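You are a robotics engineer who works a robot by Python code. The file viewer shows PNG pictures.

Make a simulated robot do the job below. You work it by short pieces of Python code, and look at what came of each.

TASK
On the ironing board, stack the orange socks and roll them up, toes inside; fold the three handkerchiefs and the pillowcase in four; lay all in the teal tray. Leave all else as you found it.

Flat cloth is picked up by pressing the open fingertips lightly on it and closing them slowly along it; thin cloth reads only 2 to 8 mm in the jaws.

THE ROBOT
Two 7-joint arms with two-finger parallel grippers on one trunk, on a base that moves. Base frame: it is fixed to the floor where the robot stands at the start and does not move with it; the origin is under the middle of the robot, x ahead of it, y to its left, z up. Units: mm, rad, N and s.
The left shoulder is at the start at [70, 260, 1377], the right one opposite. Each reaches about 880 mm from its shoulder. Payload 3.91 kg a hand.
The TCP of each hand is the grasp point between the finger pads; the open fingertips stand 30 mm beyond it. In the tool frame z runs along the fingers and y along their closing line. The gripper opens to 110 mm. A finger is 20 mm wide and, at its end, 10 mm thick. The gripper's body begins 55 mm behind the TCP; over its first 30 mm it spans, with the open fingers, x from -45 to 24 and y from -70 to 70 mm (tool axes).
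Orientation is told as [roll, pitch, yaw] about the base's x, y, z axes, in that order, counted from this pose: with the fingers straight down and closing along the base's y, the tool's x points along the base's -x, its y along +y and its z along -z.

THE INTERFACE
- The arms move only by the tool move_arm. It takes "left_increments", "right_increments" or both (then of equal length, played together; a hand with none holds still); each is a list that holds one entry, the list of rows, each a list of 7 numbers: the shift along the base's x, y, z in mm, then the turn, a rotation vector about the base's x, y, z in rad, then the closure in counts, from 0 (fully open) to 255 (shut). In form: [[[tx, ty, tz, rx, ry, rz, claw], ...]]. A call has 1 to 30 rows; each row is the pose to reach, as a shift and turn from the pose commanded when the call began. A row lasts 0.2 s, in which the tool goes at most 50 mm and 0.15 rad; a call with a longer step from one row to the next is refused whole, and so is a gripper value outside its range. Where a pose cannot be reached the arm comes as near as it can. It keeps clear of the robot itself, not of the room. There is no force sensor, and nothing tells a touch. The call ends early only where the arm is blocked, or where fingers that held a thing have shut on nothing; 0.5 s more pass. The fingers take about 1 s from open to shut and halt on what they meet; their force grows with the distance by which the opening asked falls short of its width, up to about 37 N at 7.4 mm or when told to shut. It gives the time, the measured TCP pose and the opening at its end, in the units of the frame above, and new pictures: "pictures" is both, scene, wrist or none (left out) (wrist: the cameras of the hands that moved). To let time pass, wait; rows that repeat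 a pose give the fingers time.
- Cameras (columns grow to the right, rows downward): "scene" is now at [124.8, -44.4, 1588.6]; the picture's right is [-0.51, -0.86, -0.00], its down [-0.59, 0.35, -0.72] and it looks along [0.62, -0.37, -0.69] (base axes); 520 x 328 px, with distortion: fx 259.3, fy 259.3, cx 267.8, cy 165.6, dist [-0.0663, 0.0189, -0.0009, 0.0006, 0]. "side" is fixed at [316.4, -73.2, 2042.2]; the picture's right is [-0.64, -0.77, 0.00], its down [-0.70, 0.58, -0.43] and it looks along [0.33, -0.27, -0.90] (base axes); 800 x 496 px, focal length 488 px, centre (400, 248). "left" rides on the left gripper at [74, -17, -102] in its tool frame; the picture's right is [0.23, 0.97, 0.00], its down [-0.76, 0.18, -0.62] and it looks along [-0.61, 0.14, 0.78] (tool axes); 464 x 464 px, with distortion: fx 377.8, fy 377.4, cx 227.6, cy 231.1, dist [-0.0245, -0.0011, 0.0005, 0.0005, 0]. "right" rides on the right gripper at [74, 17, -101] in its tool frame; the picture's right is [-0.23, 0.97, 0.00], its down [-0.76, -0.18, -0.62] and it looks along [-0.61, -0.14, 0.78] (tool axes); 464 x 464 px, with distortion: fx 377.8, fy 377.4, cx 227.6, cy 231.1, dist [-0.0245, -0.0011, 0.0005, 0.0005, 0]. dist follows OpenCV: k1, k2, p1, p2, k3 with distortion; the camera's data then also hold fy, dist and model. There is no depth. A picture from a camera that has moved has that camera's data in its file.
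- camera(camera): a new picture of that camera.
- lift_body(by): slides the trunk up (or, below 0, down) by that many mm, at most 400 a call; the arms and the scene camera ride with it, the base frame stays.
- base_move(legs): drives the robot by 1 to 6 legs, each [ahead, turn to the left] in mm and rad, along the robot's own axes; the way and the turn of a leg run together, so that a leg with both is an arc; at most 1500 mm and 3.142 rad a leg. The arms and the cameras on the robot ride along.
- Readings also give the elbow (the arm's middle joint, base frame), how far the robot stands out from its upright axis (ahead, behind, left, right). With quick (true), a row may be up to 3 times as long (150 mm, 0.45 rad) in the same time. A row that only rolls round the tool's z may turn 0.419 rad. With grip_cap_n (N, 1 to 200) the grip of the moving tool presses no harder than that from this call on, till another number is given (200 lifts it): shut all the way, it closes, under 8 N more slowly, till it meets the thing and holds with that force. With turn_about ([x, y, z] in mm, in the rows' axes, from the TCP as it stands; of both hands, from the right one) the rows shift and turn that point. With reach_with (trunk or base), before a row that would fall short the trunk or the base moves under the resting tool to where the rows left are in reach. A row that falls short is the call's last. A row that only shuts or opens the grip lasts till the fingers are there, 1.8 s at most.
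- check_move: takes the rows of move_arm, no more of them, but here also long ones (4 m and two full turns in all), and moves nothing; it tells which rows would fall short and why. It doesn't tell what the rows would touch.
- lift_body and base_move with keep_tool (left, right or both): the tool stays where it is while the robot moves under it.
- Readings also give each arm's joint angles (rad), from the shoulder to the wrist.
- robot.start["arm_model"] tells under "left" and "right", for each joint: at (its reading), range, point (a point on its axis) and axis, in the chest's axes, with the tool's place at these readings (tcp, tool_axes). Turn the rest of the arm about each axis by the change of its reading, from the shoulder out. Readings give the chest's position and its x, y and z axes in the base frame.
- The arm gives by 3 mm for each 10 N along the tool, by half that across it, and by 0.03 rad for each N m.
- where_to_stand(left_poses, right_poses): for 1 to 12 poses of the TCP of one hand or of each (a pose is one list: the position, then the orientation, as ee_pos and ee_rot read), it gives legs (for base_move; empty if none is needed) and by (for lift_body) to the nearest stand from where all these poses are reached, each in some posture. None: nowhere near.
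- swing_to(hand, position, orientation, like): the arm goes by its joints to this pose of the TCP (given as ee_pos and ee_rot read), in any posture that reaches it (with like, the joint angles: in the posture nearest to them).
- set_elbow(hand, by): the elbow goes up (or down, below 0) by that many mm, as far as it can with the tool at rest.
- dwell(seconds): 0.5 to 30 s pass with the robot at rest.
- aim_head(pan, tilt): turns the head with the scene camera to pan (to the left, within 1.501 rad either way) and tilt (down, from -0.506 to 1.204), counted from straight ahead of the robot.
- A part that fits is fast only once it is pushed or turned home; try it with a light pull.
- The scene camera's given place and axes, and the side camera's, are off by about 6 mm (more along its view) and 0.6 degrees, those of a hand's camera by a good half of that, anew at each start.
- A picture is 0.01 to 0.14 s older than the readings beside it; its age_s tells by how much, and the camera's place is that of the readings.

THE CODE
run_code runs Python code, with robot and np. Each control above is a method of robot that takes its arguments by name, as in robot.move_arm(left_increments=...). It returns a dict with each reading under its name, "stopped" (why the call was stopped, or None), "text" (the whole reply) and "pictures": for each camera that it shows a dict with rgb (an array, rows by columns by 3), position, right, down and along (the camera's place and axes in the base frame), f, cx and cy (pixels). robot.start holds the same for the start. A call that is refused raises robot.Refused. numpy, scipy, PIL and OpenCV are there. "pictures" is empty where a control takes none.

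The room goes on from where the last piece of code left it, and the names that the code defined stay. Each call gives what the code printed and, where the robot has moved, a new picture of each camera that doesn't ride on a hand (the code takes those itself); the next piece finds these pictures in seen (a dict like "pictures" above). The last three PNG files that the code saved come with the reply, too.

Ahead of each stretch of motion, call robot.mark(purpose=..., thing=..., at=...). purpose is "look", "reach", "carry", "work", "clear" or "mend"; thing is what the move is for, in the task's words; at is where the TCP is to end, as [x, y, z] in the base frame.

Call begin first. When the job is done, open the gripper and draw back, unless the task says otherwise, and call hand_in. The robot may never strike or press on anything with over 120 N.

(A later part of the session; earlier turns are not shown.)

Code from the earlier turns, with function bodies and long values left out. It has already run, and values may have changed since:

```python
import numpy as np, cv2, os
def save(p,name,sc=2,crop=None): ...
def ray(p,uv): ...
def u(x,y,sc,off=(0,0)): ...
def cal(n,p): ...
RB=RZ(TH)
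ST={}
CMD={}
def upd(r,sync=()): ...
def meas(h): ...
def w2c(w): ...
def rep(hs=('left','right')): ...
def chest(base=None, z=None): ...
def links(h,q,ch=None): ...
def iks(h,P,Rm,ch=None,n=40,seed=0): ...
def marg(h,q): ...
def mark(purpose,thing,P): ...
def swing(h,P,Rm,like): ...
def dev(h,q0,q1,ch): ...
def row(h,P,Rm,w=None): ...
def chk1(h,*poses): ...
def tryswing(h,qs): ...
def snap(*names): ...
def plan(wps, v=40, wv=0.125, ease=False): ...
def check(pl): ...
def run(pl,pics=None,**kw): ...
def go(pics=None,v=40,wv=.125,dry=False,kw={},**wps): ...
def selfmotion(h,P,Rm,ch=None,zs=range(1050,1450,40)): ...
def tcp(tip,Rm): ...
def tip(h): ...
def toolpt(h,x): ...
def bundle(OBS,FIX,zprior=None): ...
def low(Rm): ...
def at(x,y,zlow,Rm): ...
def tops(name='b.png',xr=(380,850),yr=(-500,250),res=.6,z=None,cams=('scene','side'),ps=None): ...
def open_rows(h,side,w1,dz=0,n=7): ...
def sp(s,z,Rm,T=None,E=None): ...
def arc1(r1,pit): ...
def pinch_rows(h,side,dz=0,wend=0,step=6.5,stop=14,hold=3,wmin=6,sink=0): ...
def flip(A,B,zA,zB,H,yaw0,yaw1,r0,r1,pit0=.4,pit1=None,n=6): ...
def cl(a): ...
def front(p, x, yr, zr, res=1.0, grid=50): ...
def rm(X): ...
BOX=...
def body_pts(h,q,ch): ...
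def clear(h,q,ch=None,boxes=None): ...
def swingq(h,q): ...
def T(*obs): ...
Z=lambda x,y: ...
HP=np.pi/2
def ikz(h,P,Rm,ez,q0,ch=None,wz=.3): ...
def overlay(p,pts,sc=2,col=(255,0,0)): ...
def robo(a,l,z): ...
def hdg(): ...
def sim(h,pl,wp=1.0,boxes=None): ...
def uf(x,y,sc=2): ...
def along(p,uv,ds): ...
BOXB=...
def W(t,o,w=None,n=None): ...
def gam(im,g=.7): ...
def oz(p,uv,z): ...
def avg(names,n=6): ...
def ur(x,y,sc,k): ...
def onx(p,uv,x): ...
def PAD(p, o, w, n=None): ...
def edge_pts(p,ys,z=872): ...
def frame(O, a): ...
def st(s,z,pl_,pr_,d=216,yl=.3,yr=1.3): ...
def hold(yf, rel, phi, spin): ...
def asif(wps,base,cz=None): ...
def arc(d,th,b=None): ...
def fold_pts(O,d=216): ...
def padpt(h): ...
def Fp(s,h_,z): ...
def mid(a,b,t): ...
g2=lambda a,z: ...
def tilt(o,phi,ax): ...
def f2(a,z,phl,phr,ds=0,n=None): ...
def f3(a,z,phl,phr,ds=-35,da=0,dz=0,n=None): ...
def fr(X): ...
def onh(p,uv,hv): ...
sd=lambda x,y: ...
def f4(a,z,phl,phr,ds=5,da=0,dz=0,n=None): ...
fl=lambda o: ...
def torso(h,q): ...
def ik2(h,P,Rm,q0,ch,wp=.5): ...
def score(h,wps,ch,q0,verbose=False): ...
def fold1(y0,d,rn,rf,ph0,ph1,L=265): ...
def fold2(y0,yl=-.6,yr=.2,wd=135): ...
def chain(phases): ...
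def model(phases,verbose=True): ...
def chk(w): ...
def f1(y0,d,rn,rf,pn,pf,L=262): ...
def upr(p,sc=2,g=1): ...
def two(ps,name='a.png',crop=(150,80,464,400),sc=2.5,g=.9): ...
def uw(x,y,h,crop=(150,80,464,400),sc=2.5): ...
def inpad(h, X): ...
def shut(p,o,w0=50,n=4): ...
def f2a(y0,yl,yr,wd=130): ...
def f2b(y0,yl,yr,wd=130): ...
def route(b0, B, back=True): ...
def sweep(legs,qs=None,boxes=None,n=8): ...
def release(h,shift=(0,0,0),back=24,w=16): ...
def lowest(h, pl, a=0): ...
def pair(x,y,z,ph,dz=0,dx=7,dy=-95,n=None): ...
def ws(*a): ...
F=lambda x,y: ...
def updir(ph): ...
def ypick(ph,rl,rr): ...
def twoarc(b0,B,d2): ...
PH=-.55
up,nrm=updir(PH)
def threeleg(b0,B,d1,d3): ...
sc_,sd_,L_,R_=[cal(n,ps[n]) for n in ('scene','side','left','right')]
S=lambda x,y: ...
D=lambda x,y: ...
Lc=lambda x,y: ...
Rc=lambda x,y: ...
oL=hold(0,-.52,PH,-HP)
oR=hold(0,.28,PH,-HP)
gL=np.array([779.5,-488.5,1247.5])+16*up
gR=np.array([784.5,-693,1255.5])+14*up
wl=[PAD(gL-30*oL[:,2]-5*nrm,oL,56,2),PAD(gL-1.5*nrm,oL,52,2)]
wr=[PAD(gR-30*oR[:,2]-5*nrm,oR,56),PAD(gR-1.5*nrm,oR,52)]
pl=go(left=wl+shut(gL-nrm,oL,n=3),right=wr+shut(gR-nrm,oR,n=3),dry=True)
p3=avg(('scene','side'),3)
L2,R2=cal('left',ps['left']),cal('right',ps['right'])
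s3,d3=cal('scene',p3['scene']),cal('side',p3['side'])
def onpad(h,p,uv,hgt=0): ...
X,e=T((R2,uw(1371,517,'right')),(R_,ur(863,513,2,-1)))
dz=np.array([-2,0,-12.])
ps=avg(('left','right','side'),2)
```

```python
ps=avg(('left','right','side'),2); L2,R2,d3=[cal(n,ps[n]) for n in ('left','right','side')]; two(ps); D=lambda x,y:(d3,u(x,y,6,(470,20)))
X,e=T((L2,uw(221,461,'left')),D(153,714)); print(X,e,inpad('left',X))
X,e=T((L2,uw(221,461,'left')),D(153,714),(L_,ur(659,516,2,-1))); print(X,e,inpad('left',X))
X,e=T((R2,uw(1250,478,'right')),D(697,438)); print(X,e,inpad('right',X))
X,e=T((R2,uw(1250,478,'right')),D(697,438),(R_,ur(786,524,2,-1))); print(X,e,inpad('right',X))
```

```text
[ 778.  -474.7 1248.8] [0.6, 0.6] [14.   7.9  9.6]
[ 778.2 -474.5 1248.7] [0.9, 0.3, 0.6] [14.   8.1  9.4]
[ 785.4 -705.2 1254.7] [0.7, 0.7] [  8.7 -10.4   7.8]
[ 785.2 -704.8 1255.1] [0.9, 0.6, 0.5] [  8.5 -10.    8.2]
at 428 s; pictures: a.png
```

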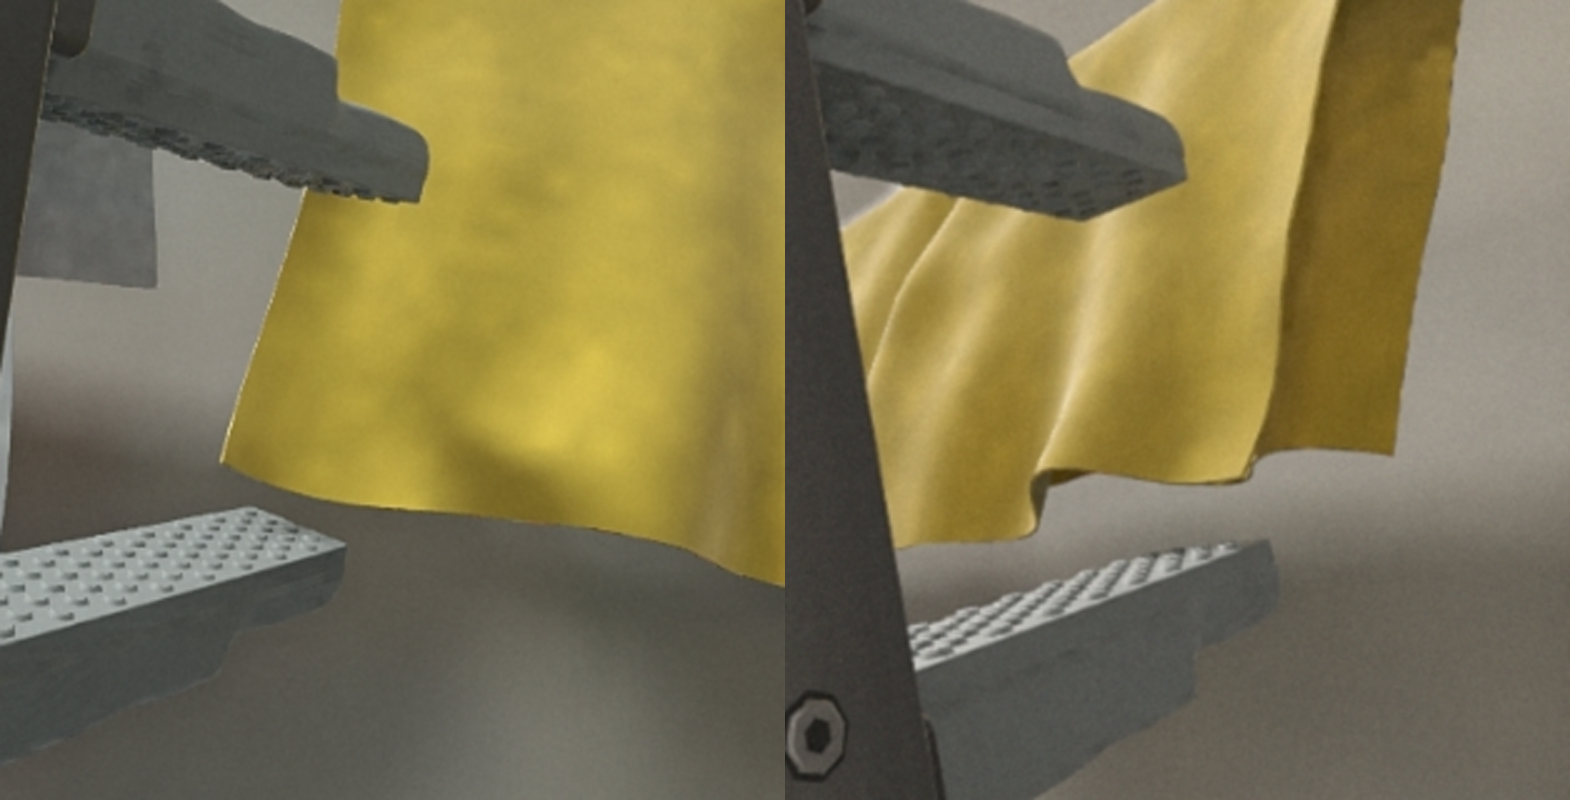

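```python
gL=np.array([778.5,-488.5,1247.5])+16*up; gR=np.array([784.5,-694,1255.5])+14.5*up
mark('reach','yellow handkerchief',gR-30*oR[:,2])
wl=[PAD(gL-9*nrm,oL,52,1),PAD(gL-3*nrm,oL,46,2)]+shut(gL-1.5*nrm,oL,n=3); wr=[PAD(gR-9*nrm,oR,52,1),PAD(gR-3*nrm,oR,46,2)]+shut(gR-1.5*nrm,oR,n=3)
go(left=wl,right=wr)
ps=avg(('left','right','side'),2); two(ps); save(ps['side'],'b.png',6,(470,20,640,160))
```

```text
left pos [ 769.1 -474.1 1242.9] err [-1.1 -0.6  1.1] rot err [ 0.003  0.001 -0.   ] w 1.9 q [ 0.94 -0.33 -1.04  0.94  0.88 -0.12  1.59] elbow [ 533. -110. 1108.]
right pos [ 772.1 -701.9 1247. ] err [-0.4  0.4 -0.6] rot err [ 0.004 -0.001  0.003] w 1.9 q [ 1.23  0.35 -1.09  0.29  0.56  1.01 -0.13] elbow [ 384. -565. 1191.]
t 430.6 stopped None chest z 1300.1
at 431 s; pictures: scene, side, a.png, b.png
```

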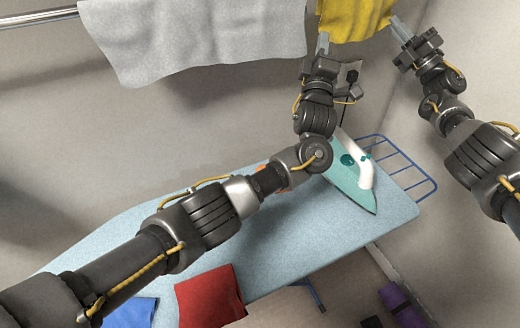

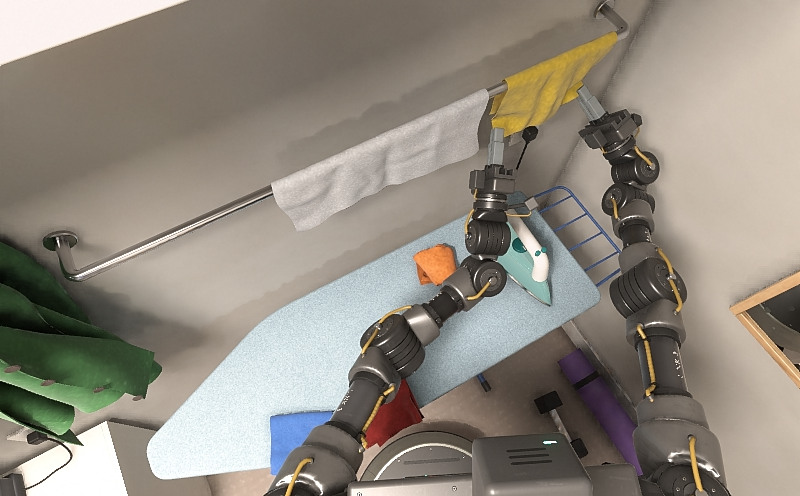

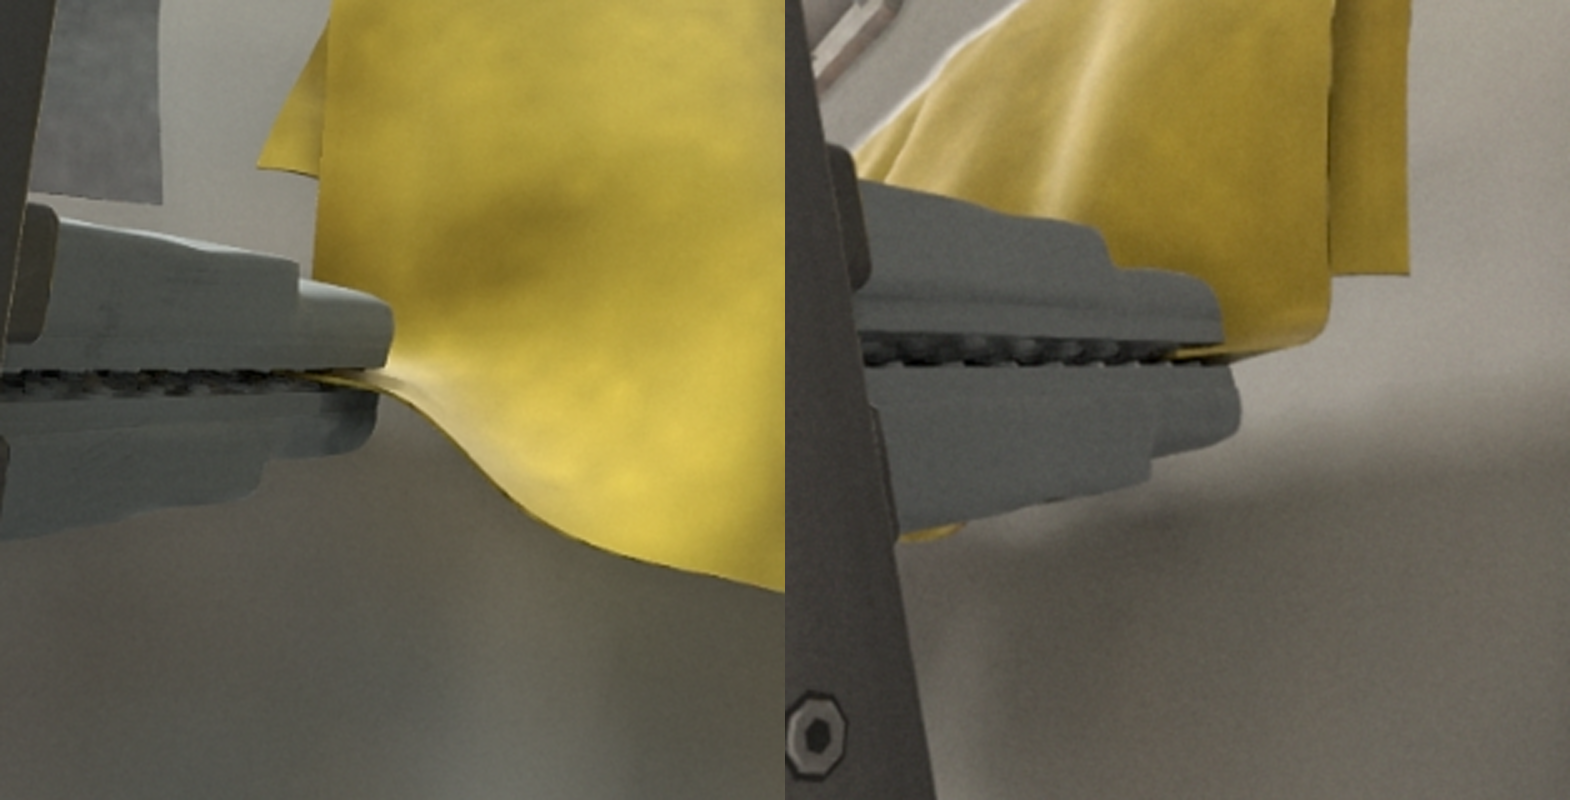

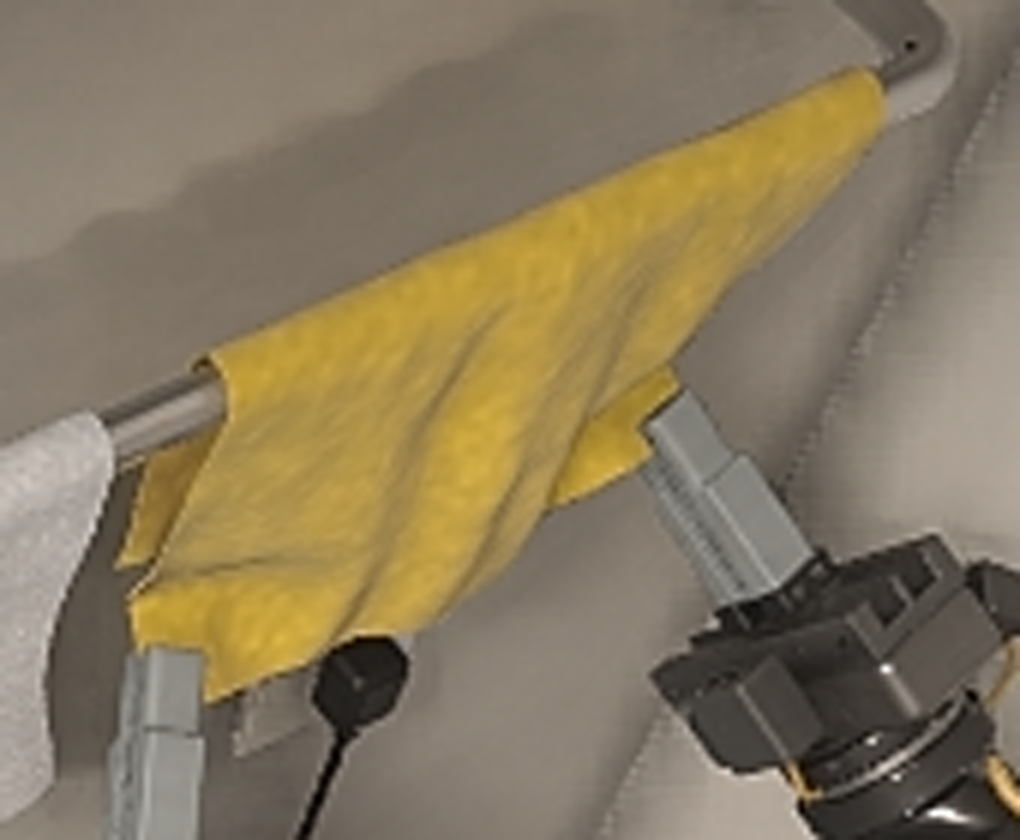

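```python
wl=[W((745,-484,1262),hold(0,-.55,-.5,-HP)),W((690,-474,1295),hold(-.1,-.58,-.3,-HP)),W((605,-440,1315),hold(-.3,-.55,0,-HP))]
wr=[W((745,-693,1266),hold(0,.28,-.5,-HP)),W((672,-688,1295),hold(-.1,.3,-.3,-HP)),W((545,-653,1315),hold(-.3,.38,0,-HP))]
pl=go(left=wl,right=wr,v=28,dry=True); sim('left',pl,boxes=BOXB); sim('right',pl,boxes=BOXB)
mark('carry','yellow handkerchief',wr[-1][0])
go(left=wl,right=wr,v=28)
ps=snap('scene','side'); save(ps['scene'],'a.png',4,(200,0,480,220))
```

```text
10 rows: every row is in reach
left model end q [ 0.96 -0.39 -1.15  1.86  1.46 -1.11  0.95] err 1.5 clear {'board': 165, 'iron': 98, 'rail': 79, 'wall': 77, 'coat': 289, 'side': 400, 'plug': 185} elbow [ 519. -126. 1115.]
right model end q [ 1.35  1.48 -1.26  2.08 -0.09 -0.09  0.02] err 0.0 clear {'board': 199, 'iron': 90, 'rail': 73, 'wall': 74, 'coat': 781, 'side': 77, 'plug': 102} elbow [  16. -691. 1295.]
left pos [ 583.  -417.4 1316.1] err [-2.2  0.1  1.1] rot err [ 0.002 -0.007  0.002] w 1.9 q [ 1.68 -0.11 -1.87  1.89  1.2  -1.57  2.26] elbow [ 638.  -74. 1331.]
right pos [ 513.4 -654.  1315.7] err [-1.7  1.4  0.7] rot err [ 0.003 -0.009  0.003] w 1.9 q [ 1.88  1.47 -1.86  2.08  0.   -0.09  0.04] elbow [  14. -692. 1313.]
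t 435.5 stopped None chest z 1300.4
at 437 s; pictures: scene, side, a.png
```

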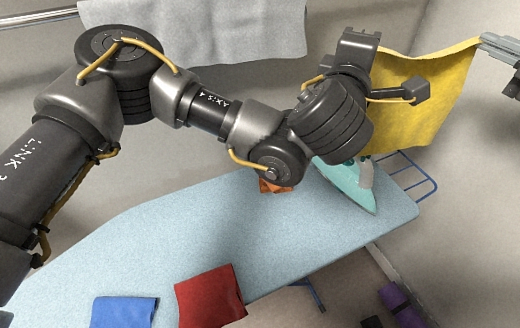

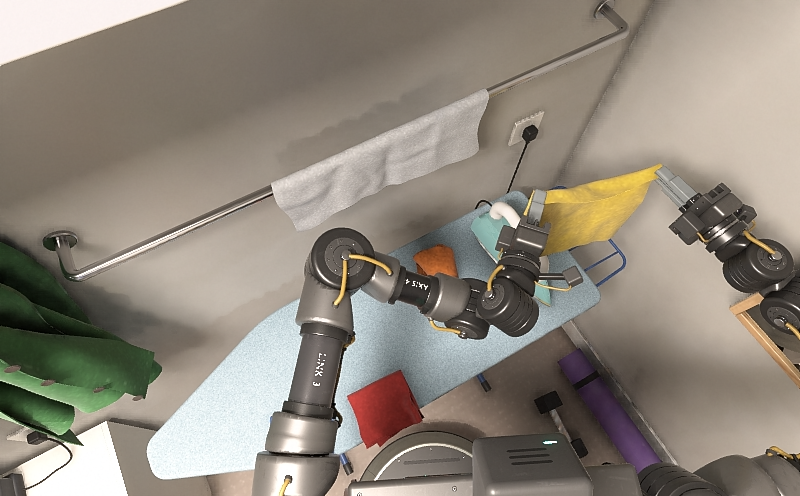

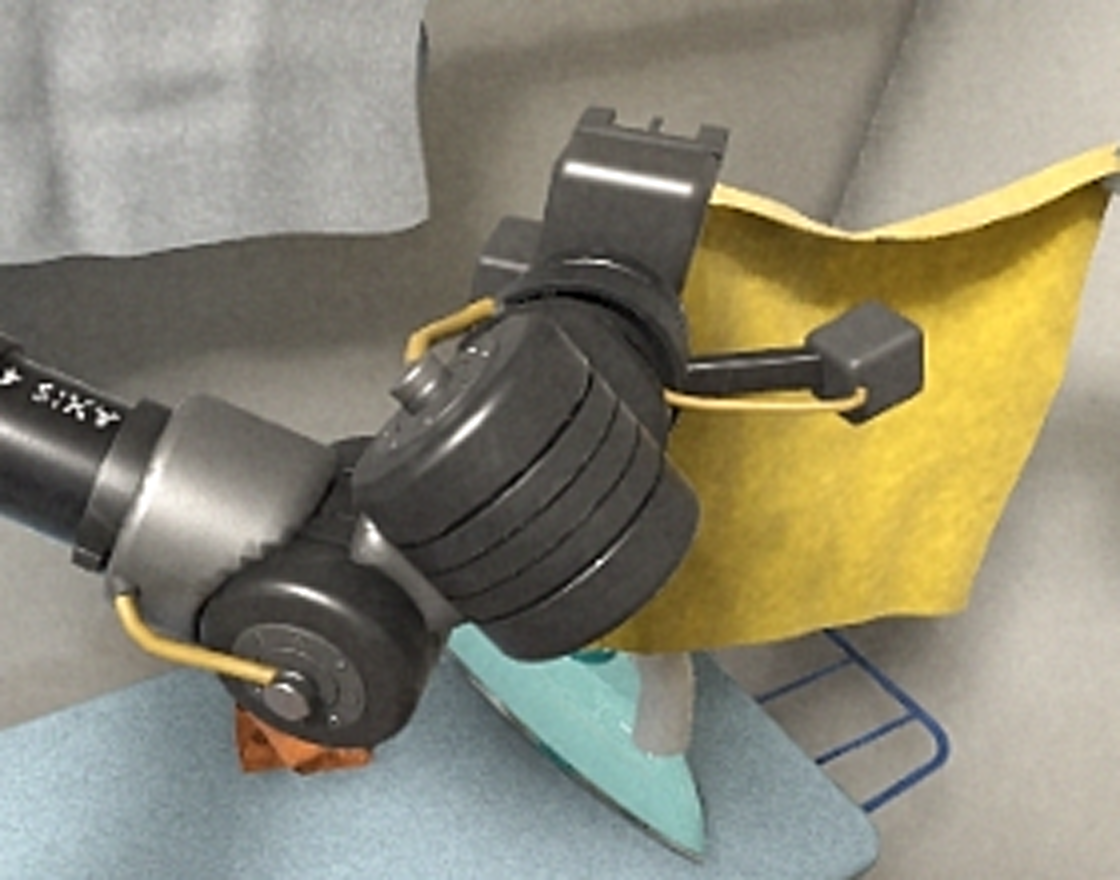

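```python
c,_=chest(); b0=(c[0],c[1],hdg()); B2=(15,210,-.95)
legs=twoarc(b0,B2,-200); print(legs); sweep(legs)
legs2=route(np.array(b0),B2); print(legs2); sweep(legs2)
def f1y(xn,xf,y0,rn,rf,pn,pf,L=275):
    out={'left':[],'right':[]}
    for (s,z),a,b,p,q in zip(((-20,883+L),(-4,863+L),(68,807+L),(170,1000),(137,990),(77,957),(35,913),(15,894)),np.linspace(*rn,8),np.linspace(*rf,8),np.linspace(*pn,8),np.linspace(*pf,8)):
        out['right'].append(W((xn,y0-s,z),hold(-HP,a,p,-HP))); out['left'].append(W((xf,y0-s,z),hold(-HP,b,q,-HP)))
    return out
w=f1y(438,664,-152,(1.0,.72),(.15,-.05),(.8,.55),(.6,.65))
mid_={'left':[W((450,-260,1270),hold(-1.35,-.25,.25,-HP))],'right':[W((232,-315,1270),hold(-1.35,.75,.35,-HP))]}
ph=[(B2,1420,{h:mid_[h]+w[h] for h in w})]; model(ph); print(chk(chain(ph)))
```

```text
[[-113.86821201700324, -0.9574342342050519], [-200.0, 0.440434234205052]]
end [ 15.   210.    -0.95] {'shelf': (-24, 'right'), 'tray': (-24, 'right'), 'dehum': (557, 'right'), 'board': (320, 'left'), 'iron': (220, 'left'), 'rail': (93, 'left'), 'wall': (184, 'left'), 'coat': (288, 'left'), 'side': (118, 'right'), 'plug': (350, 'left')}
[[0, np.float64(-0.7738721214021536)], [np.float64(-306.4435715656519), np.float64(0.25687212140215365)]]
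end [ 15.   210.    -0.95] {'shelf': (49, 'right'), 'tray': (60, 'right'), 'dehum': (557, 'right'), 'board': (320, 'left'), 'iron': (209, 'left'), 'rail': (79, 'left'), 'wall': (170, 'left'), 'coat': (278, 'left'), 'side': (98, 'right'), 'plug': (335, 'left')}
left
  base [ 15.   210.    -0.95]
     [ 450. -260. 1270.] [ 0.65  0.35 -0.33  2.04 -0.93 -0.75  2.78] m 0.18 elb [ 504.  178. 1151.] board 211 coat 145
     [ 664. -132. 1158.] [ 0.57  0.76 -0.22  1.79 -1.08 -0.51  2.71] m 0.17 elb [ 579.  310. 1203.] board 245 coat 6
     [ 664. -148. 1138.] [ 0.58  0.71 -0.23  1.7  -1.06 -0.5   2.62] m 0.38 elb [ 572.  295. 1193.] board 225 coat 18
     [ 664. -220. 1082.] [ 0.64  0.5  -0.24  1.38 -0.93 -0.52  2.3 ] m 0.53 elb [ 540.  223. 1169.] board 169 coat 88
     [ 664. -322. 1000.] [ 0.87  0.27 -0.42  0.67 -0.66 -0.27  1.92] m 0.22 elb [ 514.  111. 1205.] board 87 iron 119
     [ 664. -289.  990.] [ 0.79  0.31 -0.33  0.79 -0.73 -0.31  1.91] m 0.31 elb [ 516.  141. 1184.] board 77 wall 149
     [ 664. -229.  957.] [ 0.64  0.38 -0.24  0.91 -0.81 -0.29  1.9 ] m 0.39 elb [ 514.  191. 1155.] board 44 coat 128
     [ 664. -187.  913.] [ 0.58  0.42 -0.22  0.85 -0.82 -0.19  1.82] m 0.35 elb [ 512.  215. 1144.] board 0 coat 114
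     [ 664. -167.  894.] [ 0.57  0.44 -0.23  0.78 -0.85 -0.12  1.78] m 0.3 elb [ 516.  220. 1145.] board -10 coat 107
right
  base [ 15.   210.    -0.95]
     [ 232. -315. 1270.] [ 1.03  0.81 -1.36  2.43  0.15 -1.22 -0.18] m 0.08 elb [-218. -345. 1280.] board 405 iron 362
     [ 438. -132. 1158.] [ 1.4  -0.01 -1.85  1.91 -0.51 -1.34  1.37] m 0.09 elb [  87. -281. 1348.] board 248 iron 341
     [ 438. -148. 1138.] [ 1.38 -0.   -1.91  1.87 -0.39 -1.35  1.26] m 0.16 elb [  83. -282. 1340.] board 227 iron 320
     [ 438. -220. 1082.] [ 1.35  0.07 -2.11  1.7   0.14 -1.18  0.87] m 0.27 elb [  56. -297. 1321.] board 170 iron 235
     [ 438. -322. 1000.] [ 1.15  0.15 -2.05  1.33  0.31 -0.84  0.61] m 0.5 elb [  18. -291. 1252.] board 87 iron 126
     [ 438. -289.  990.] [ 1.01  0.12 -1.92  1.34  0.43 -0.93  0.33] m 0.45 elb [  13. -265. 1210.] board 77 iron 158
     [ 438. -229.  957.] [ 0.82  0.01 -1.88  1.25  0.69 -0.96 -0.  ] m 0.41 elb [  22. -204. 1155.] board 43 iron 217
     [ 438. -187.  913.] [ 0.65 -0.12 -1.83  1.03  0.83 -0.86 -0.18] m 0.28 elb [  31. -132. 1118.] board 0 iron 259
     [ 438. -167.  894.] [ 0.56 -0.21 -1.8   0.86  0.89 -0.8  -0.25] m 0.19 elb [  41.  -87. 1108.] board -10 iron 279
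right hand would fall short: row 8 (row 8: the arm would meet the robot's body; short by 50.0 mm and 0.052 rad; another posture of the arm reaches the last pose; with reach_with the robot looks for a place from which the rows are in reach)
at 439 s; pictures: scene, side
```

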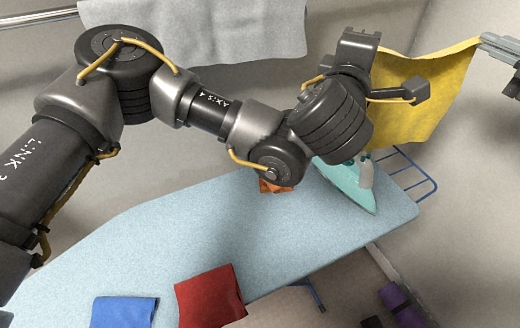

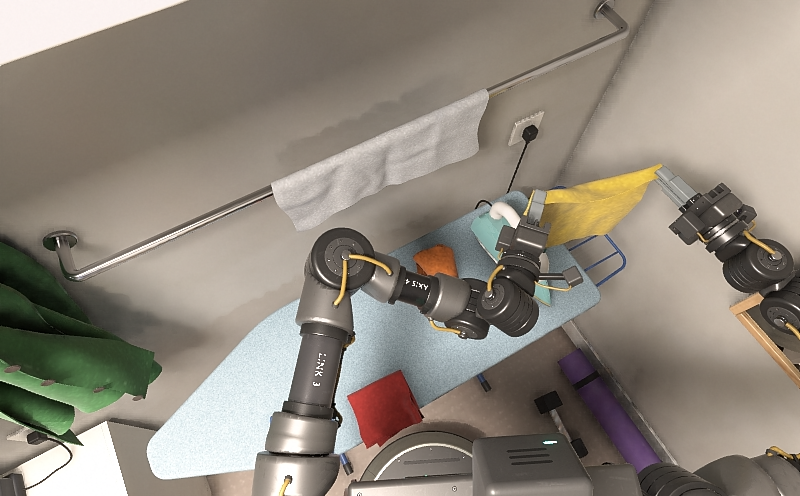

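```python
B2=(24,203,-.93); legs=[[float(a),float(b)] for a,b in route(np.array(b0),B2)]; sweep(legs)
mark('carry','yellow handkerchief',(415,-122,1168))
upd(robot.base_move(legs=legs),('left','right')); print(chest()[0],hdg(),tip('left'),tip('right'),ST['stopped'])
c,_=chest(); b2=(c[0],c[1],hdg())
for cz in (1380,1410):
    w=f1y(438,664,-152,(1.02,.8),(.15,0),(.8,.55),(.6,.65))
    mid_={'left':[W((470,-260,1260),hold(-1.4,-.2,.3,-HP))],'right':[W((250,-305,1260),hold(-1.4,.8,.4,-HP))]}
    ph=[(b2,cz,{h:mid_[h]+w[h] for h in w})]; print(cz,chk(chain(ph)))
model(ph)
```

```text
end [ 24.   203.    -0.93] {'shelf': (67, 'right'), 'tray': (79, 'right'), 'dehum': (575, 'right'), 'board': (320, 'left'), 'iron': (209, 'left'), 'rail': (80, 'left'), 'wall': (171, 'left'), 'coat': (273, 'left'), 'side': (98, 'right'), 'plug': (336, 'left')}
[  21.1707  199.5844 1300.4   ] -0.9259999999999999 [ 236.4353 -345.909  1315.1861] [  83.1292 -504.3441 1315.3161] None
1380 every row is in reach
1410 every row is in reach
left
  base [ 21.17 199.58  -0.93]
     [ 470. -260. 1260.] [ 0.7   0.35 -0.31  2.01 -1.07 -0.73  2.87] m 0.13 elb [ 519.  169. 1154.] board 215 coat 143
     [ 664. -132. 1158.] [ 0.61  0.78 -0.27  1.83 -1.09 -0.51  2.77] m 0.11 elb [ 589.  311. 1202.] board 245 coat -3
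     [ 664. -148. 1138.] [ 0.61  0.73 -0.28  1.75 -1.06 -0.5   2.68] m 0.32 elb [ 581.  296. 1190.] board 225 coat 10
     [ 664. -220. 1082.] [ 0.64  0.5  -0.27  1.44 -0.94 -0.55  2.35] m 0.52 elb [ 546.  224. 1159.] board 169 coat 83
     [ 664. -322. 1000.] [ 0.83  0.27 -0.44  0.8  -0.65 -0.34  1.98] m 0.32 elb [ 518.  121. 1184.] board 87 iron 119
     [ 664. -289.  990.] [ 0.74  0.31 -0.33  0.92 -0.72 -0.38  1.96] m 0.4 elb [ 517.  150. 1163.] board 77 iron 152
     [ 664. -229.  957.] [ 0.6   0.37 -0.23  1.04 -0.79 -0.37  1.94] m 0.48 elb [ 511.  200. 1133.] board 44 coat 125
     [ 664. -187.  913.] [ 0.52  0.4  -0.19  1.   -0.8  -0.28  1.86] m 0.46 elb [ 505.  227. 1120.] board 0 coat 112
     [ 664. -167.  894.] [ 0.49  0.42 -0.18  0.96 -0.82 -0.23  1.82] m 0.43 elb [ 505.  236. 1118.] board -10 coat 106
right
  base [ 21.17 199.58  -0.93]
     [ 250. -305. 1260.] [ 1.06  0.78 -1.33  2.46 -0.08 -1.32  0.09] m 0.05 elb [-185. -365. 1275.] board 388 iron 350
     [ 438. -132. 1158.] [ 1.35  0.04 -1.8   1.98 -0.44 -1.41  1.25] m 0.07 elb [  89. -298. 1320.] board 247 iron 341
     [ 438. -148. 1138.] [ 1.39  0.03 -1.91  1.93 -0.38 -1.39  1.26] m 0.12 elb [  94. -298. 1333.] board 227 iron 319
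     [ 438. -220. 1082.] [ 1.41  0.08 -2.21  1.78  0.24 -1.22  0.89] m 0.24 elb [  74. -312. 1331.] board 170 iron 235
     [ 438. -322. 1000.] [ 1.17  0.2  -2.11  1.42  0.4  -0.86  0.58] m 0.45 elb [  21. -314. 1249.] board 87 iron 126
     [ 438. -289.  990.] [ 1.02  0.18 -1.96  1.43  0.53 -0.92  0.28] m 0.45 elb [  14. -288. 1203.] board 77 iron 158
     [ 438. -229.  957.] [ 0.82  0.07 -1.89  1.34  0.78 -0.93 -0.07] m 0.44 elb [  20. -227. 1144.] board 43 iron 216
     [ 438. -187.  913.] [ 0.65 -0.05 -1.85  1.14  0.91 -0.84 -0.23] m 0.35 elb [  27. -159. 1105.] board -1 iron 259
     [ 438. -167.  894.] [ 0.54 -0.13 -1.77  1.01  0.96 -0.74 -0.36] m 0.27 elb [  30. -112. 1088.] board -10 iron 279
at 445 s; pictures: scene, side
```

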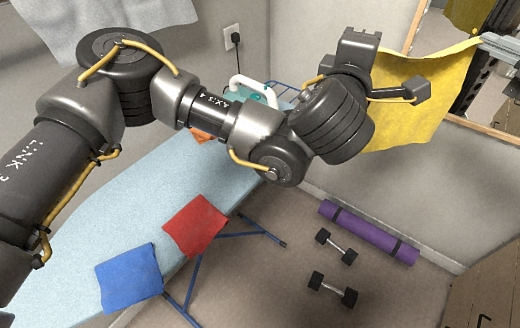

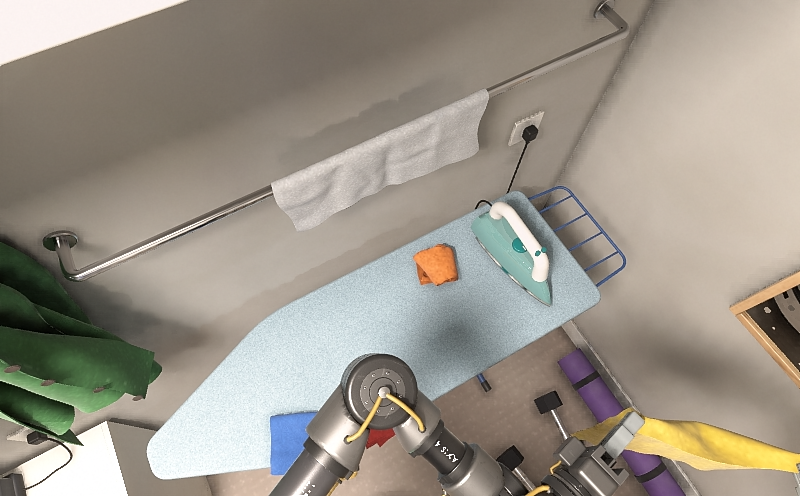

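```python
for rf,pf,y in ((.15,.6,-140),(.25,.62,-140),(.1,.55,-140),(.3,.65,-142)):
    P,o,*_=W((664,y,1158),hold(-HP,rf,pf,-HP))
    for ez in (1290,1250):
        q,e=ikz('left',P,o,ez,[.78,.93,-.81,1.96,-.66,-.74,2.9],chest(b2,1410)); el=links('left',q,chest(b2,1410))[1]; print(rf,pf,y,q.round(2),round(e,1),el.round(),round(np.hypot(el[0]-679,el[1]-372)))
ps=avg(('scene','side'),2); sc_,sd_=cal('scene',ps['scene']),cal('side',ps['side']); save(sc_,'a.png',5,(330,10,520,180))
print([onx(sc_,(445,140),x).round() for x in (60,80,100)])
```

```text
0.15 0.6 -140 [ 0.91  1.01 -0.91  1.84 -0.7  -0.39  2.94] 0.0 [ 630.  337. 1290.] 61
0.15 0.6 -140 [ 0.75  0.92 -0.61  1.83 -0.86 -0.43  2.86] 0.0 [ 615.  328. 1250.] 78
0.25 0.62 -140 [ 0.93  1.   -0.94  1.9  -0.7  -0.55  2.98] 0.0 [ 630.  330. 1290.] 65
0.25 0.62 -140 [ 0.77  0.91 -0.65  1.89 -0.85 -0.59  2.91] 0.0 [ 615.  322. 1250.] 81
0.1 0.55 -140 [ 0.89  1.04 -0.92  1.82 -0.62 -0.29  2.89] 0.0 [ 629.  346. 1290.] 57
0.1 0.55 -140 [ 0.72  0.95 -0.62  1.81 -0.78 -0.34  2.82] 0.0 [ 614.  338. 1250.] 74
0.3 0.65 -142 [ 0.93  0.97 -0.92  1.91 -0.77 -0.64  3.  ] 2.1 [ 629.  319. 1285.] 73
0.3 0.65 -142 [ 0.8   0.89 -0.67  1.9  -0.9  -0.68  2.95] 0.0 [ 615.  311. 1250.] 88
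[array([  60., -331., 1209.]), array([  80., -142., 1340.]), array([ 100.,   47., 1471.])]
at 446 s; pictures: a.png
```

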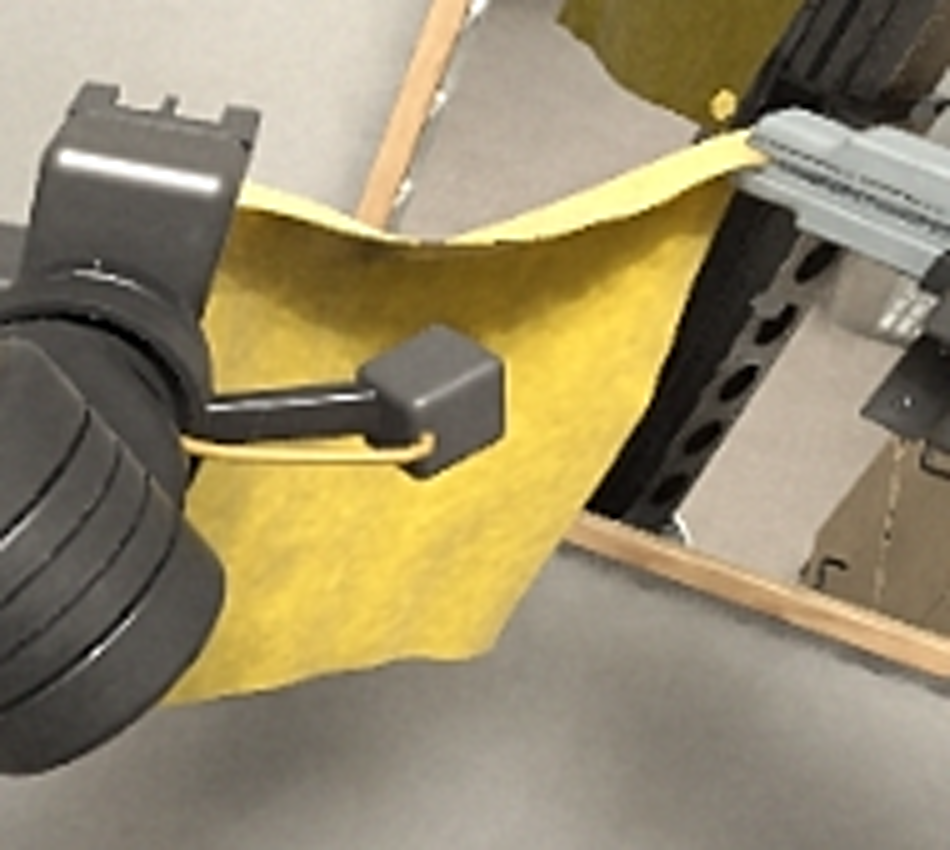

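```python
mark('carry','yellow handkerchief',(415,-132,1168))
r=upd(robot.lift_body(by=110,keep_tool='both'),('left','right')); rep()
xn,xf=438,664
wl=[W((470,-265,1255),hold(-1.4,-.15,.3,-HP)),W((xf,-143,1160),hold(-HP,.22,.62,-HP))]; wr=[W((250,-308,1255),hold(-1.4,.8,.4,-HP)),W((xn,-143,1160),hold(-HP,1.0,.8,-HP))]
pl=go(left=wl,right=wr,v=32,dry=True); sim('left',pl,boxes=BOXB); sim('right',pl,boxes={**BOX,**BOXB})
print([round(float(np.linalg.norm(a[0]+30*a[1][:,2]-b[0]-30*b[1][:,2])),1) for a,b in zip(pl['left'],pl['right'])])
```

```text
left pos [ 229.2 -315.4 1315.3] err [0. 0. 0.] rot err [0. 0. 0.] w 1.9 q [ 1.8  -0.27 -2.4   1.84  1.3  -1.61  2.74] elbow [ 390.  -56. 1468.]
right pos [  55.  -491.2 1315.1] err [0. 0. 0.] rot err [0. 0. 0.] w 1.9 q [ 1.64  1.43 -2.04  2.04  0.38 -0.06 -0.17] elbow [-389. -298. 1399.]
t 448.2 stopped None chest z 1407.9
18 rows: every row is in reach
left model end q [ 0.64  0.74 -0.3   1.84 -1.11 -0.63  2.8 ] err 0.0 clear {'board': 223, 'iron': 280, 'rail': 82, 'wall': 166, 'coat': 6, 'side': 563, 'plug': 487} elbow [ 587.  293. 1198.]
right model end q [ 1.31  0.06 -1.71  1.97 -0.6  -1.4   1.3 ] err 0.0 clear {'shelf': 119, 'tray': 111, 'dehum': 610, 'board': 250, 'iron': 328, 'rail': 373, 'wall': 422, 'coat': 447, 'side': 392, 'plug': 601} elbow [  81. -300. 1306.]
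[217.2, 215.3, 214.9, 215.4, 216.8, 218.6, 220.5, 222.5, 224.2, 226.4, 228.5, 230.1, 231.2, 231.8, 231.5, 230.6, 228.7, 226.0]
at 448 s; pictures: scene, side
```

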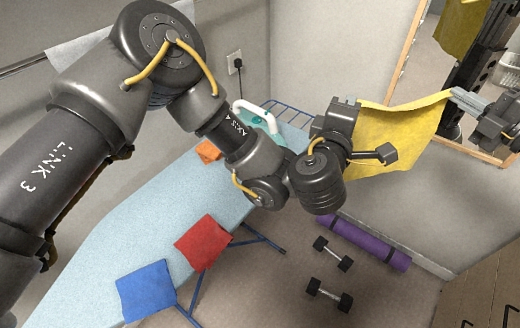

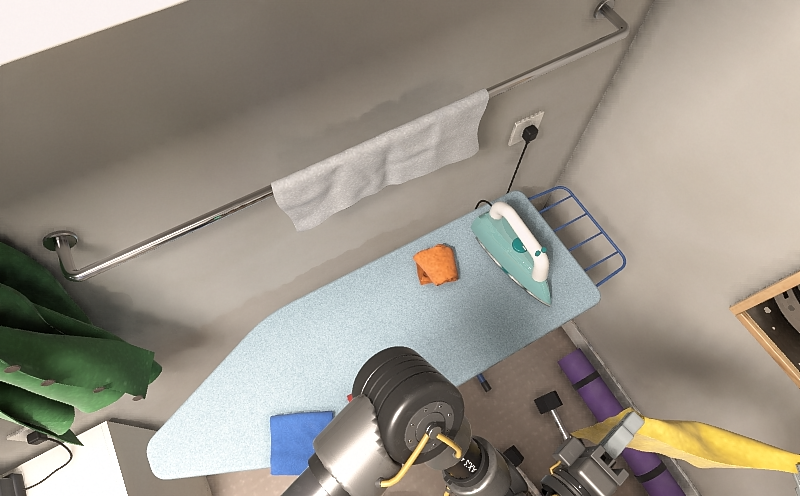

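```python
def span(pl,d1):
    # keeps the distance between the fingertips on an even course from the present one to d1
    t=lambda x:x[0]+30*x[1][:,2]; d0=np.linalg.norm(t(CMD['left'])-t(CMD['right'])); n=len(pl['left'])
    for i in range(n):
        a,b=pl['left'][i],pl['right'][i]; v=t(a)-t(b); d=np.linalg.norm(v); k=(d0+(d1-d0)*(i+1)/n-d)/2/d
        pl['left'][i]=(a[0]+k*v,a[1],a[2]); pl['right'][i]=(b[0]-k*v,b[1],b[2])
    return pl
def go2(d1,v=32,**w):
    pl=span(plan(w,v),d1); t=check(pl)
    if t!='every row is in reach': print(t); raise RuntimeError('not in reach')
    run(pl); rep(); return pl
go2(222,left=wl[:1],right=wr[:1]);
```

```text
left pos [ 469.  -237.9 1264. ] err [ 0.5 -1.3  0.2] rot err [-0.005  0.001 -0.   ] w 1.9 q [ 0.92  0.61 -0.86  2.04 -0.6  -0.74  3.  ] elbow [ 594.  202. 1230.]
right pos [ 227.4 -294.  1262.6] err [ 0.9 -1.5 -0.5] rot err [-0.003  0.003 -0.001] w 1.9 q [ 0.93  0.7  -1.42  2.46  0.77 -1.29 -0.76] elbow [-167. -343. 1229.]
t 451.6 stopped None chest z 1410.5
at 452 s; pictures: scene, side
```

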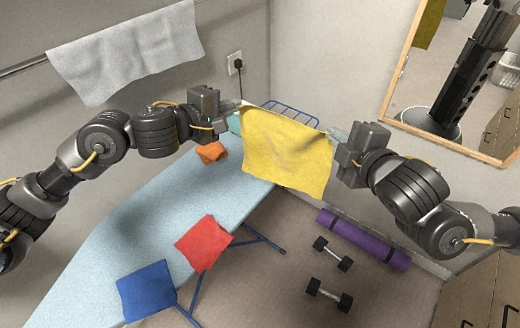

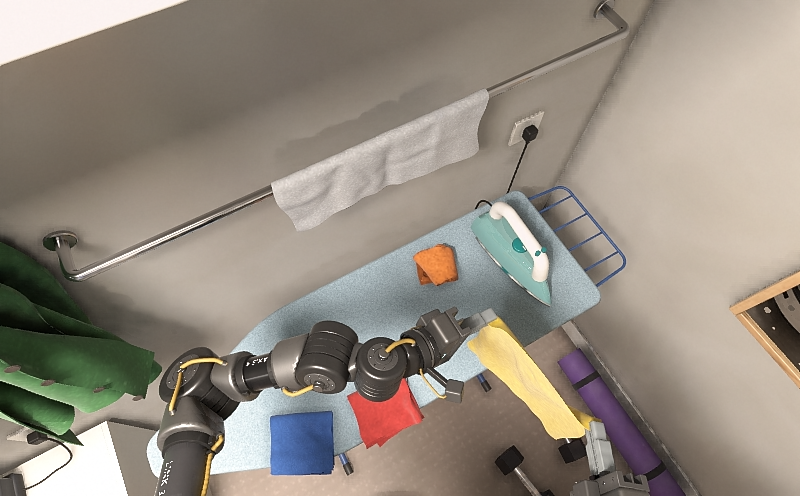

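```python
ps=avg(('scene','side'),3); sc_,sd_=cal('scene',ps['scene']),cal('side',ps['side'])
save(sc_,'a.png',7,(215,85,365,215)); save(sd_,'b.png',6,(450,295,630,465)); print(tip('left'),tip('right'))
```

```text
[ 469.3928 -266.5964 1255.3785] [ 251.8682 -309.3415 1254.4141]
at 452 s; pictures: a.png, b.png
```

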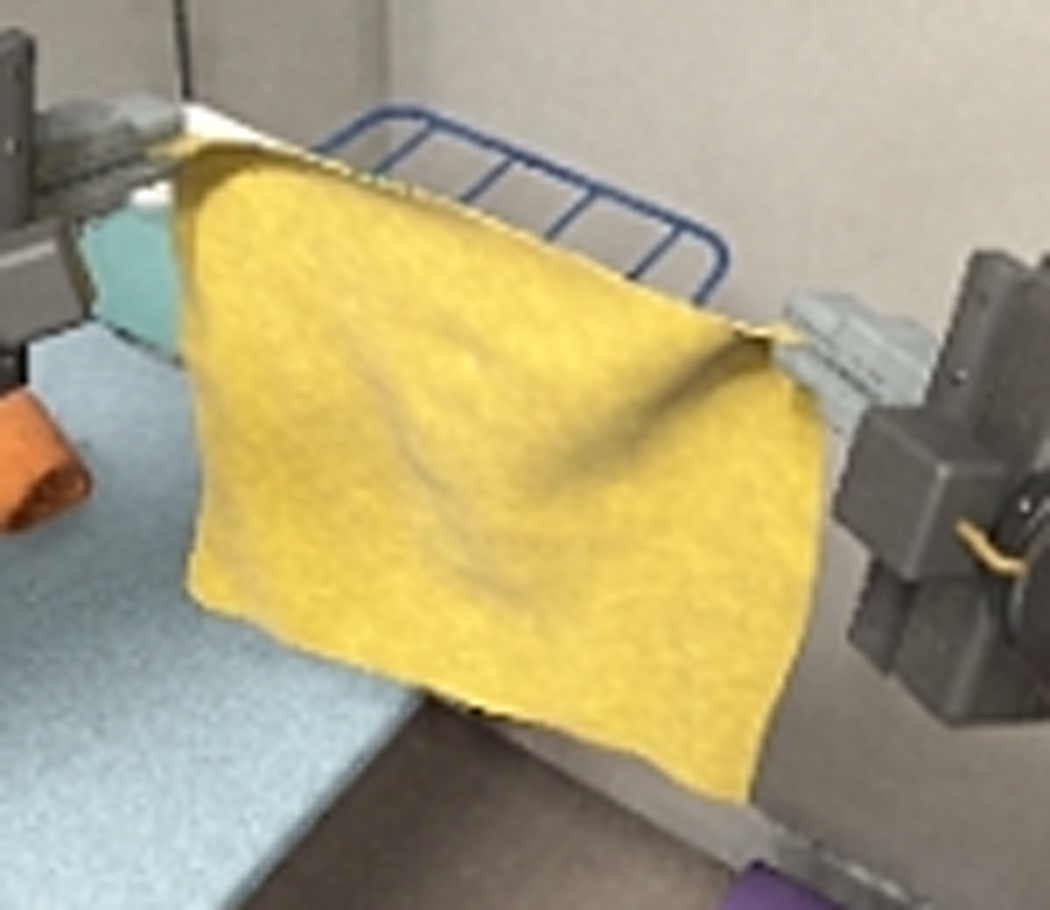

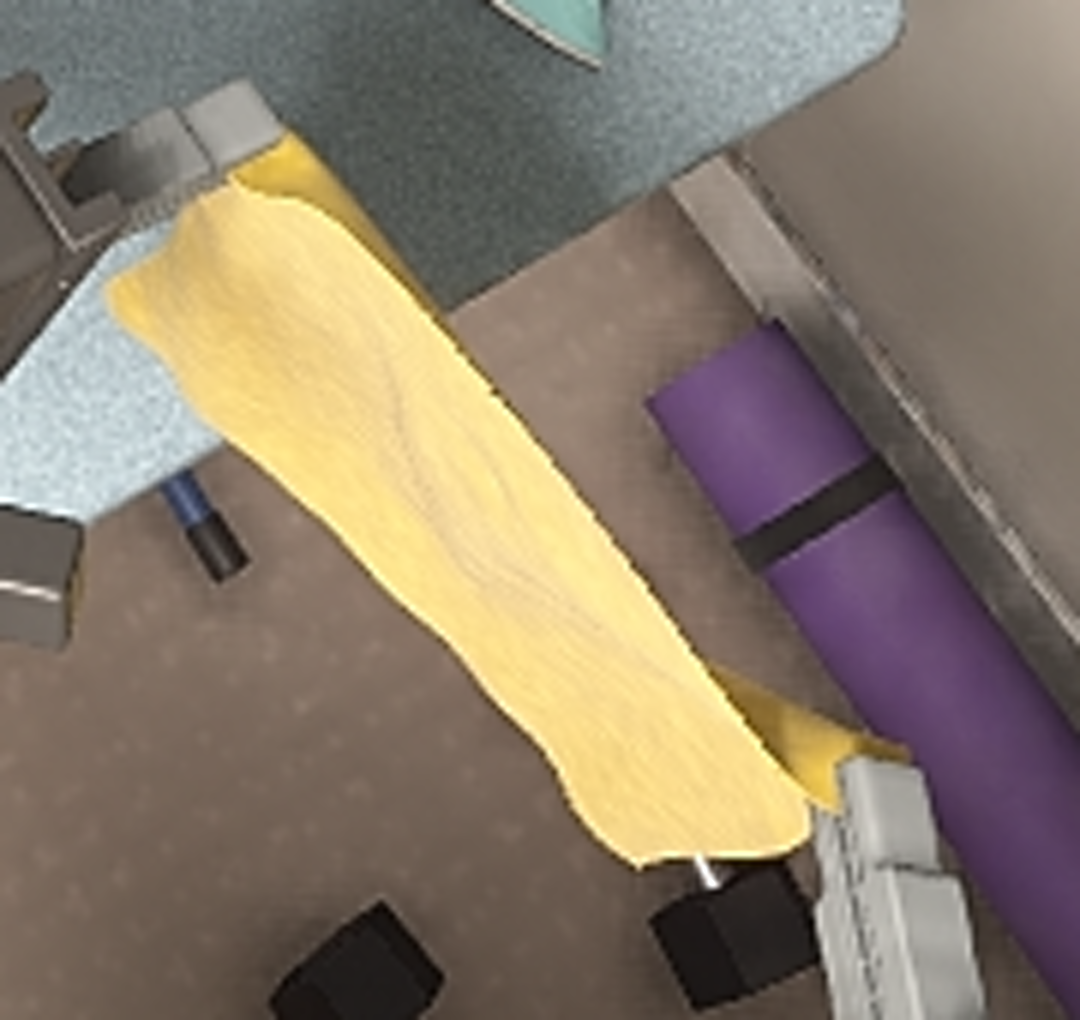

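```python
S=lambda x,y:(sc_,u(x,y,7,(215,85))); D=lambda x,y:(sd_,u(x,y,6,(450,295)))
a,b=tip('right'),tip('left'); e1=(b-a)*[1,1,0]; e1/=np.linalg.norm(e1); e2=np.array([e1[1],-e1[0],0])
rel=lambda X:np.array([(X-a)@e1,(X-a)@e2,X[2]-a[2]]).round(1)
for n,(p,q) in dict(bl=((189,590),(106,298)),br=((750,803),(638,868))).items():
    X,e=T(S(*p),D(*q)); print(n,X,e,rel(X))
print('left tip',rel(b))
def onpl(p,uv,s=0):
    o,v=ray(p,uv); o=RB.T@o; v=RB.T@v; return rel(o+v*(s-(o-a)@e2)/(v@e2))
for xy in ((825,430),(815,560),(790,680),(185,300),(202,470)): print(xy,onpl(*S(*xy),-5),onpl(*S(*xy),5))
for xy in ((790,850),(720,857)): print('side',xy,onpl(*D(*xy),-5),onpl(*D(*xy),5))
print('hem mid',T(S(500,222),D(560,470)))
```

```text
bl [ 484.9 -261.9 1012.8] [0.4, 0.4] [ 237.8   -1.6 -241.6]
br [ 238.9 -321.8  995.7] [0.6, 0.6] [ -15.1    9.7 -258.7]
left tip [221.7  -0.    1. ]
(825, 430) [-11.   -5.  -35.8] [ -9.7   5.  -45.2]
(815, 560) [-17.9  -5.  -93.1] [ -16.8    5.  -103.9]
(790, 680) [ -20.1   -5.  -156.9] [ -19.     5.  -169.2]
(185, 300) [220.5  -5.  -68.6] [227.4   5.  -78.8]
(202, 470) [ 221.8   -5.  -156.7] [ 228.6    5.  -169.1]
side (790, 850) [-13.   -5.  -77.4] [ -18.2    5.  -108.8]
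side (720, 857) [ -10.2   -5.  -131.8] [ -15.3    5.  -165.2]
hem mid (array([ 349.5, -282.8, 1262.1]), [1.4, 1.4])
at 452 s; pictures: none, as the robot has not moved
```

```python
xn,xf=434,658
wl=[W((xf,-138,1143),hold(-HP,.2,.62,-HP))]; wr=[W((xn,-138,1157),hold(-HP,1.0,.8,-HP))]
mark('carry','yellow handkerchief',wr[0][0])
go2(224.5,v=28,left=wl,right=wr)
ps=avg(('scene','side'),2); sc_,sd_=cal('scene',ps['scene']),cal('side',ps['side'])
save(sc_,'a.png',5,(120,100,360,280)); save(sd_,'b.png',4,(280,240,560,460))
```

```text
right hand would fall short: row 3 (row 3: the arm would meet the robot's body; short by 12.0 mm and 0.017 rad; another posture of the arm reaches the last pose; with reach_with the robot looks for a place from which the rows are in reach)
Traceback (most recent call last):
  File "code230", line 4, in <module>
    go2(224.5,v=28,left=wl,right=wr)
    ~~~^^^^^^^^^^^^^^^^^^^^^^^^^^^^^
  File "code227", line 10, in go2
    if t!='every row is in reach': print(t); raise RuntimeError('not in reach')
                                             ^^^^^^^^^^^^^^^^^^^^^^^^^^^^^^^^^^
RuntimeError: not in reach
at 452 s; pictures: scene, side
```

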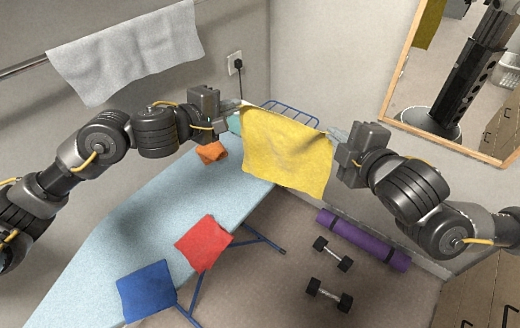

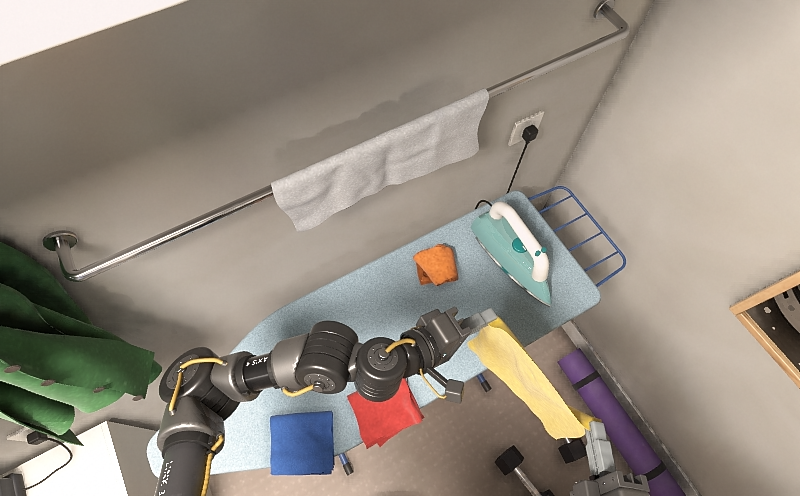

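```python
wl=[W((578,-245,1190),hold(-1.52,.05,.5,-HP)),W((xf,-138,1143),hold(-HP,.2,.62,-HP))]; wr=[W((355,-258,1200),hold(-1.52,1.0,.65,-HP)),W((xn,-138,1157),hold(-HP,1.03,.8,-HP))]
go2(224.5,v=30,left=wl,right=wr)
ps=avg(('scene','side'),2); sc_,sd_=cal('scene',ps['scene']),cal('side',ps['side'])
save(sc_,'a.png',5,(120,100,360,280)); save(sd_,'b.png',4,(280,240,560,460))
```

```text
left pos [ 652.6 -115.2 1160.8] err [ 0.5 -1.2  0.7] rot err [-0.003  0.003  0.001] w 1.9 q [ 0.83  0.98 -0.84  1.88 -0.72 -0.5   2.92] elbow [ 626.  334. 1271.]
right pos [ 409.6 -128.  1168. ] err [ 1.3 -0.7 -0.1] rot err [-0.002  0.001 -0.002] w 1.9 q [ 1.31  0.08 -1.96  1.99  0.37 -1.39  0.55] elbow [  73. -304. 1302.]
t 455.3 stopped None chest z 1410.5
at 457 s; pictures: scene, side, a.png, b.png
```

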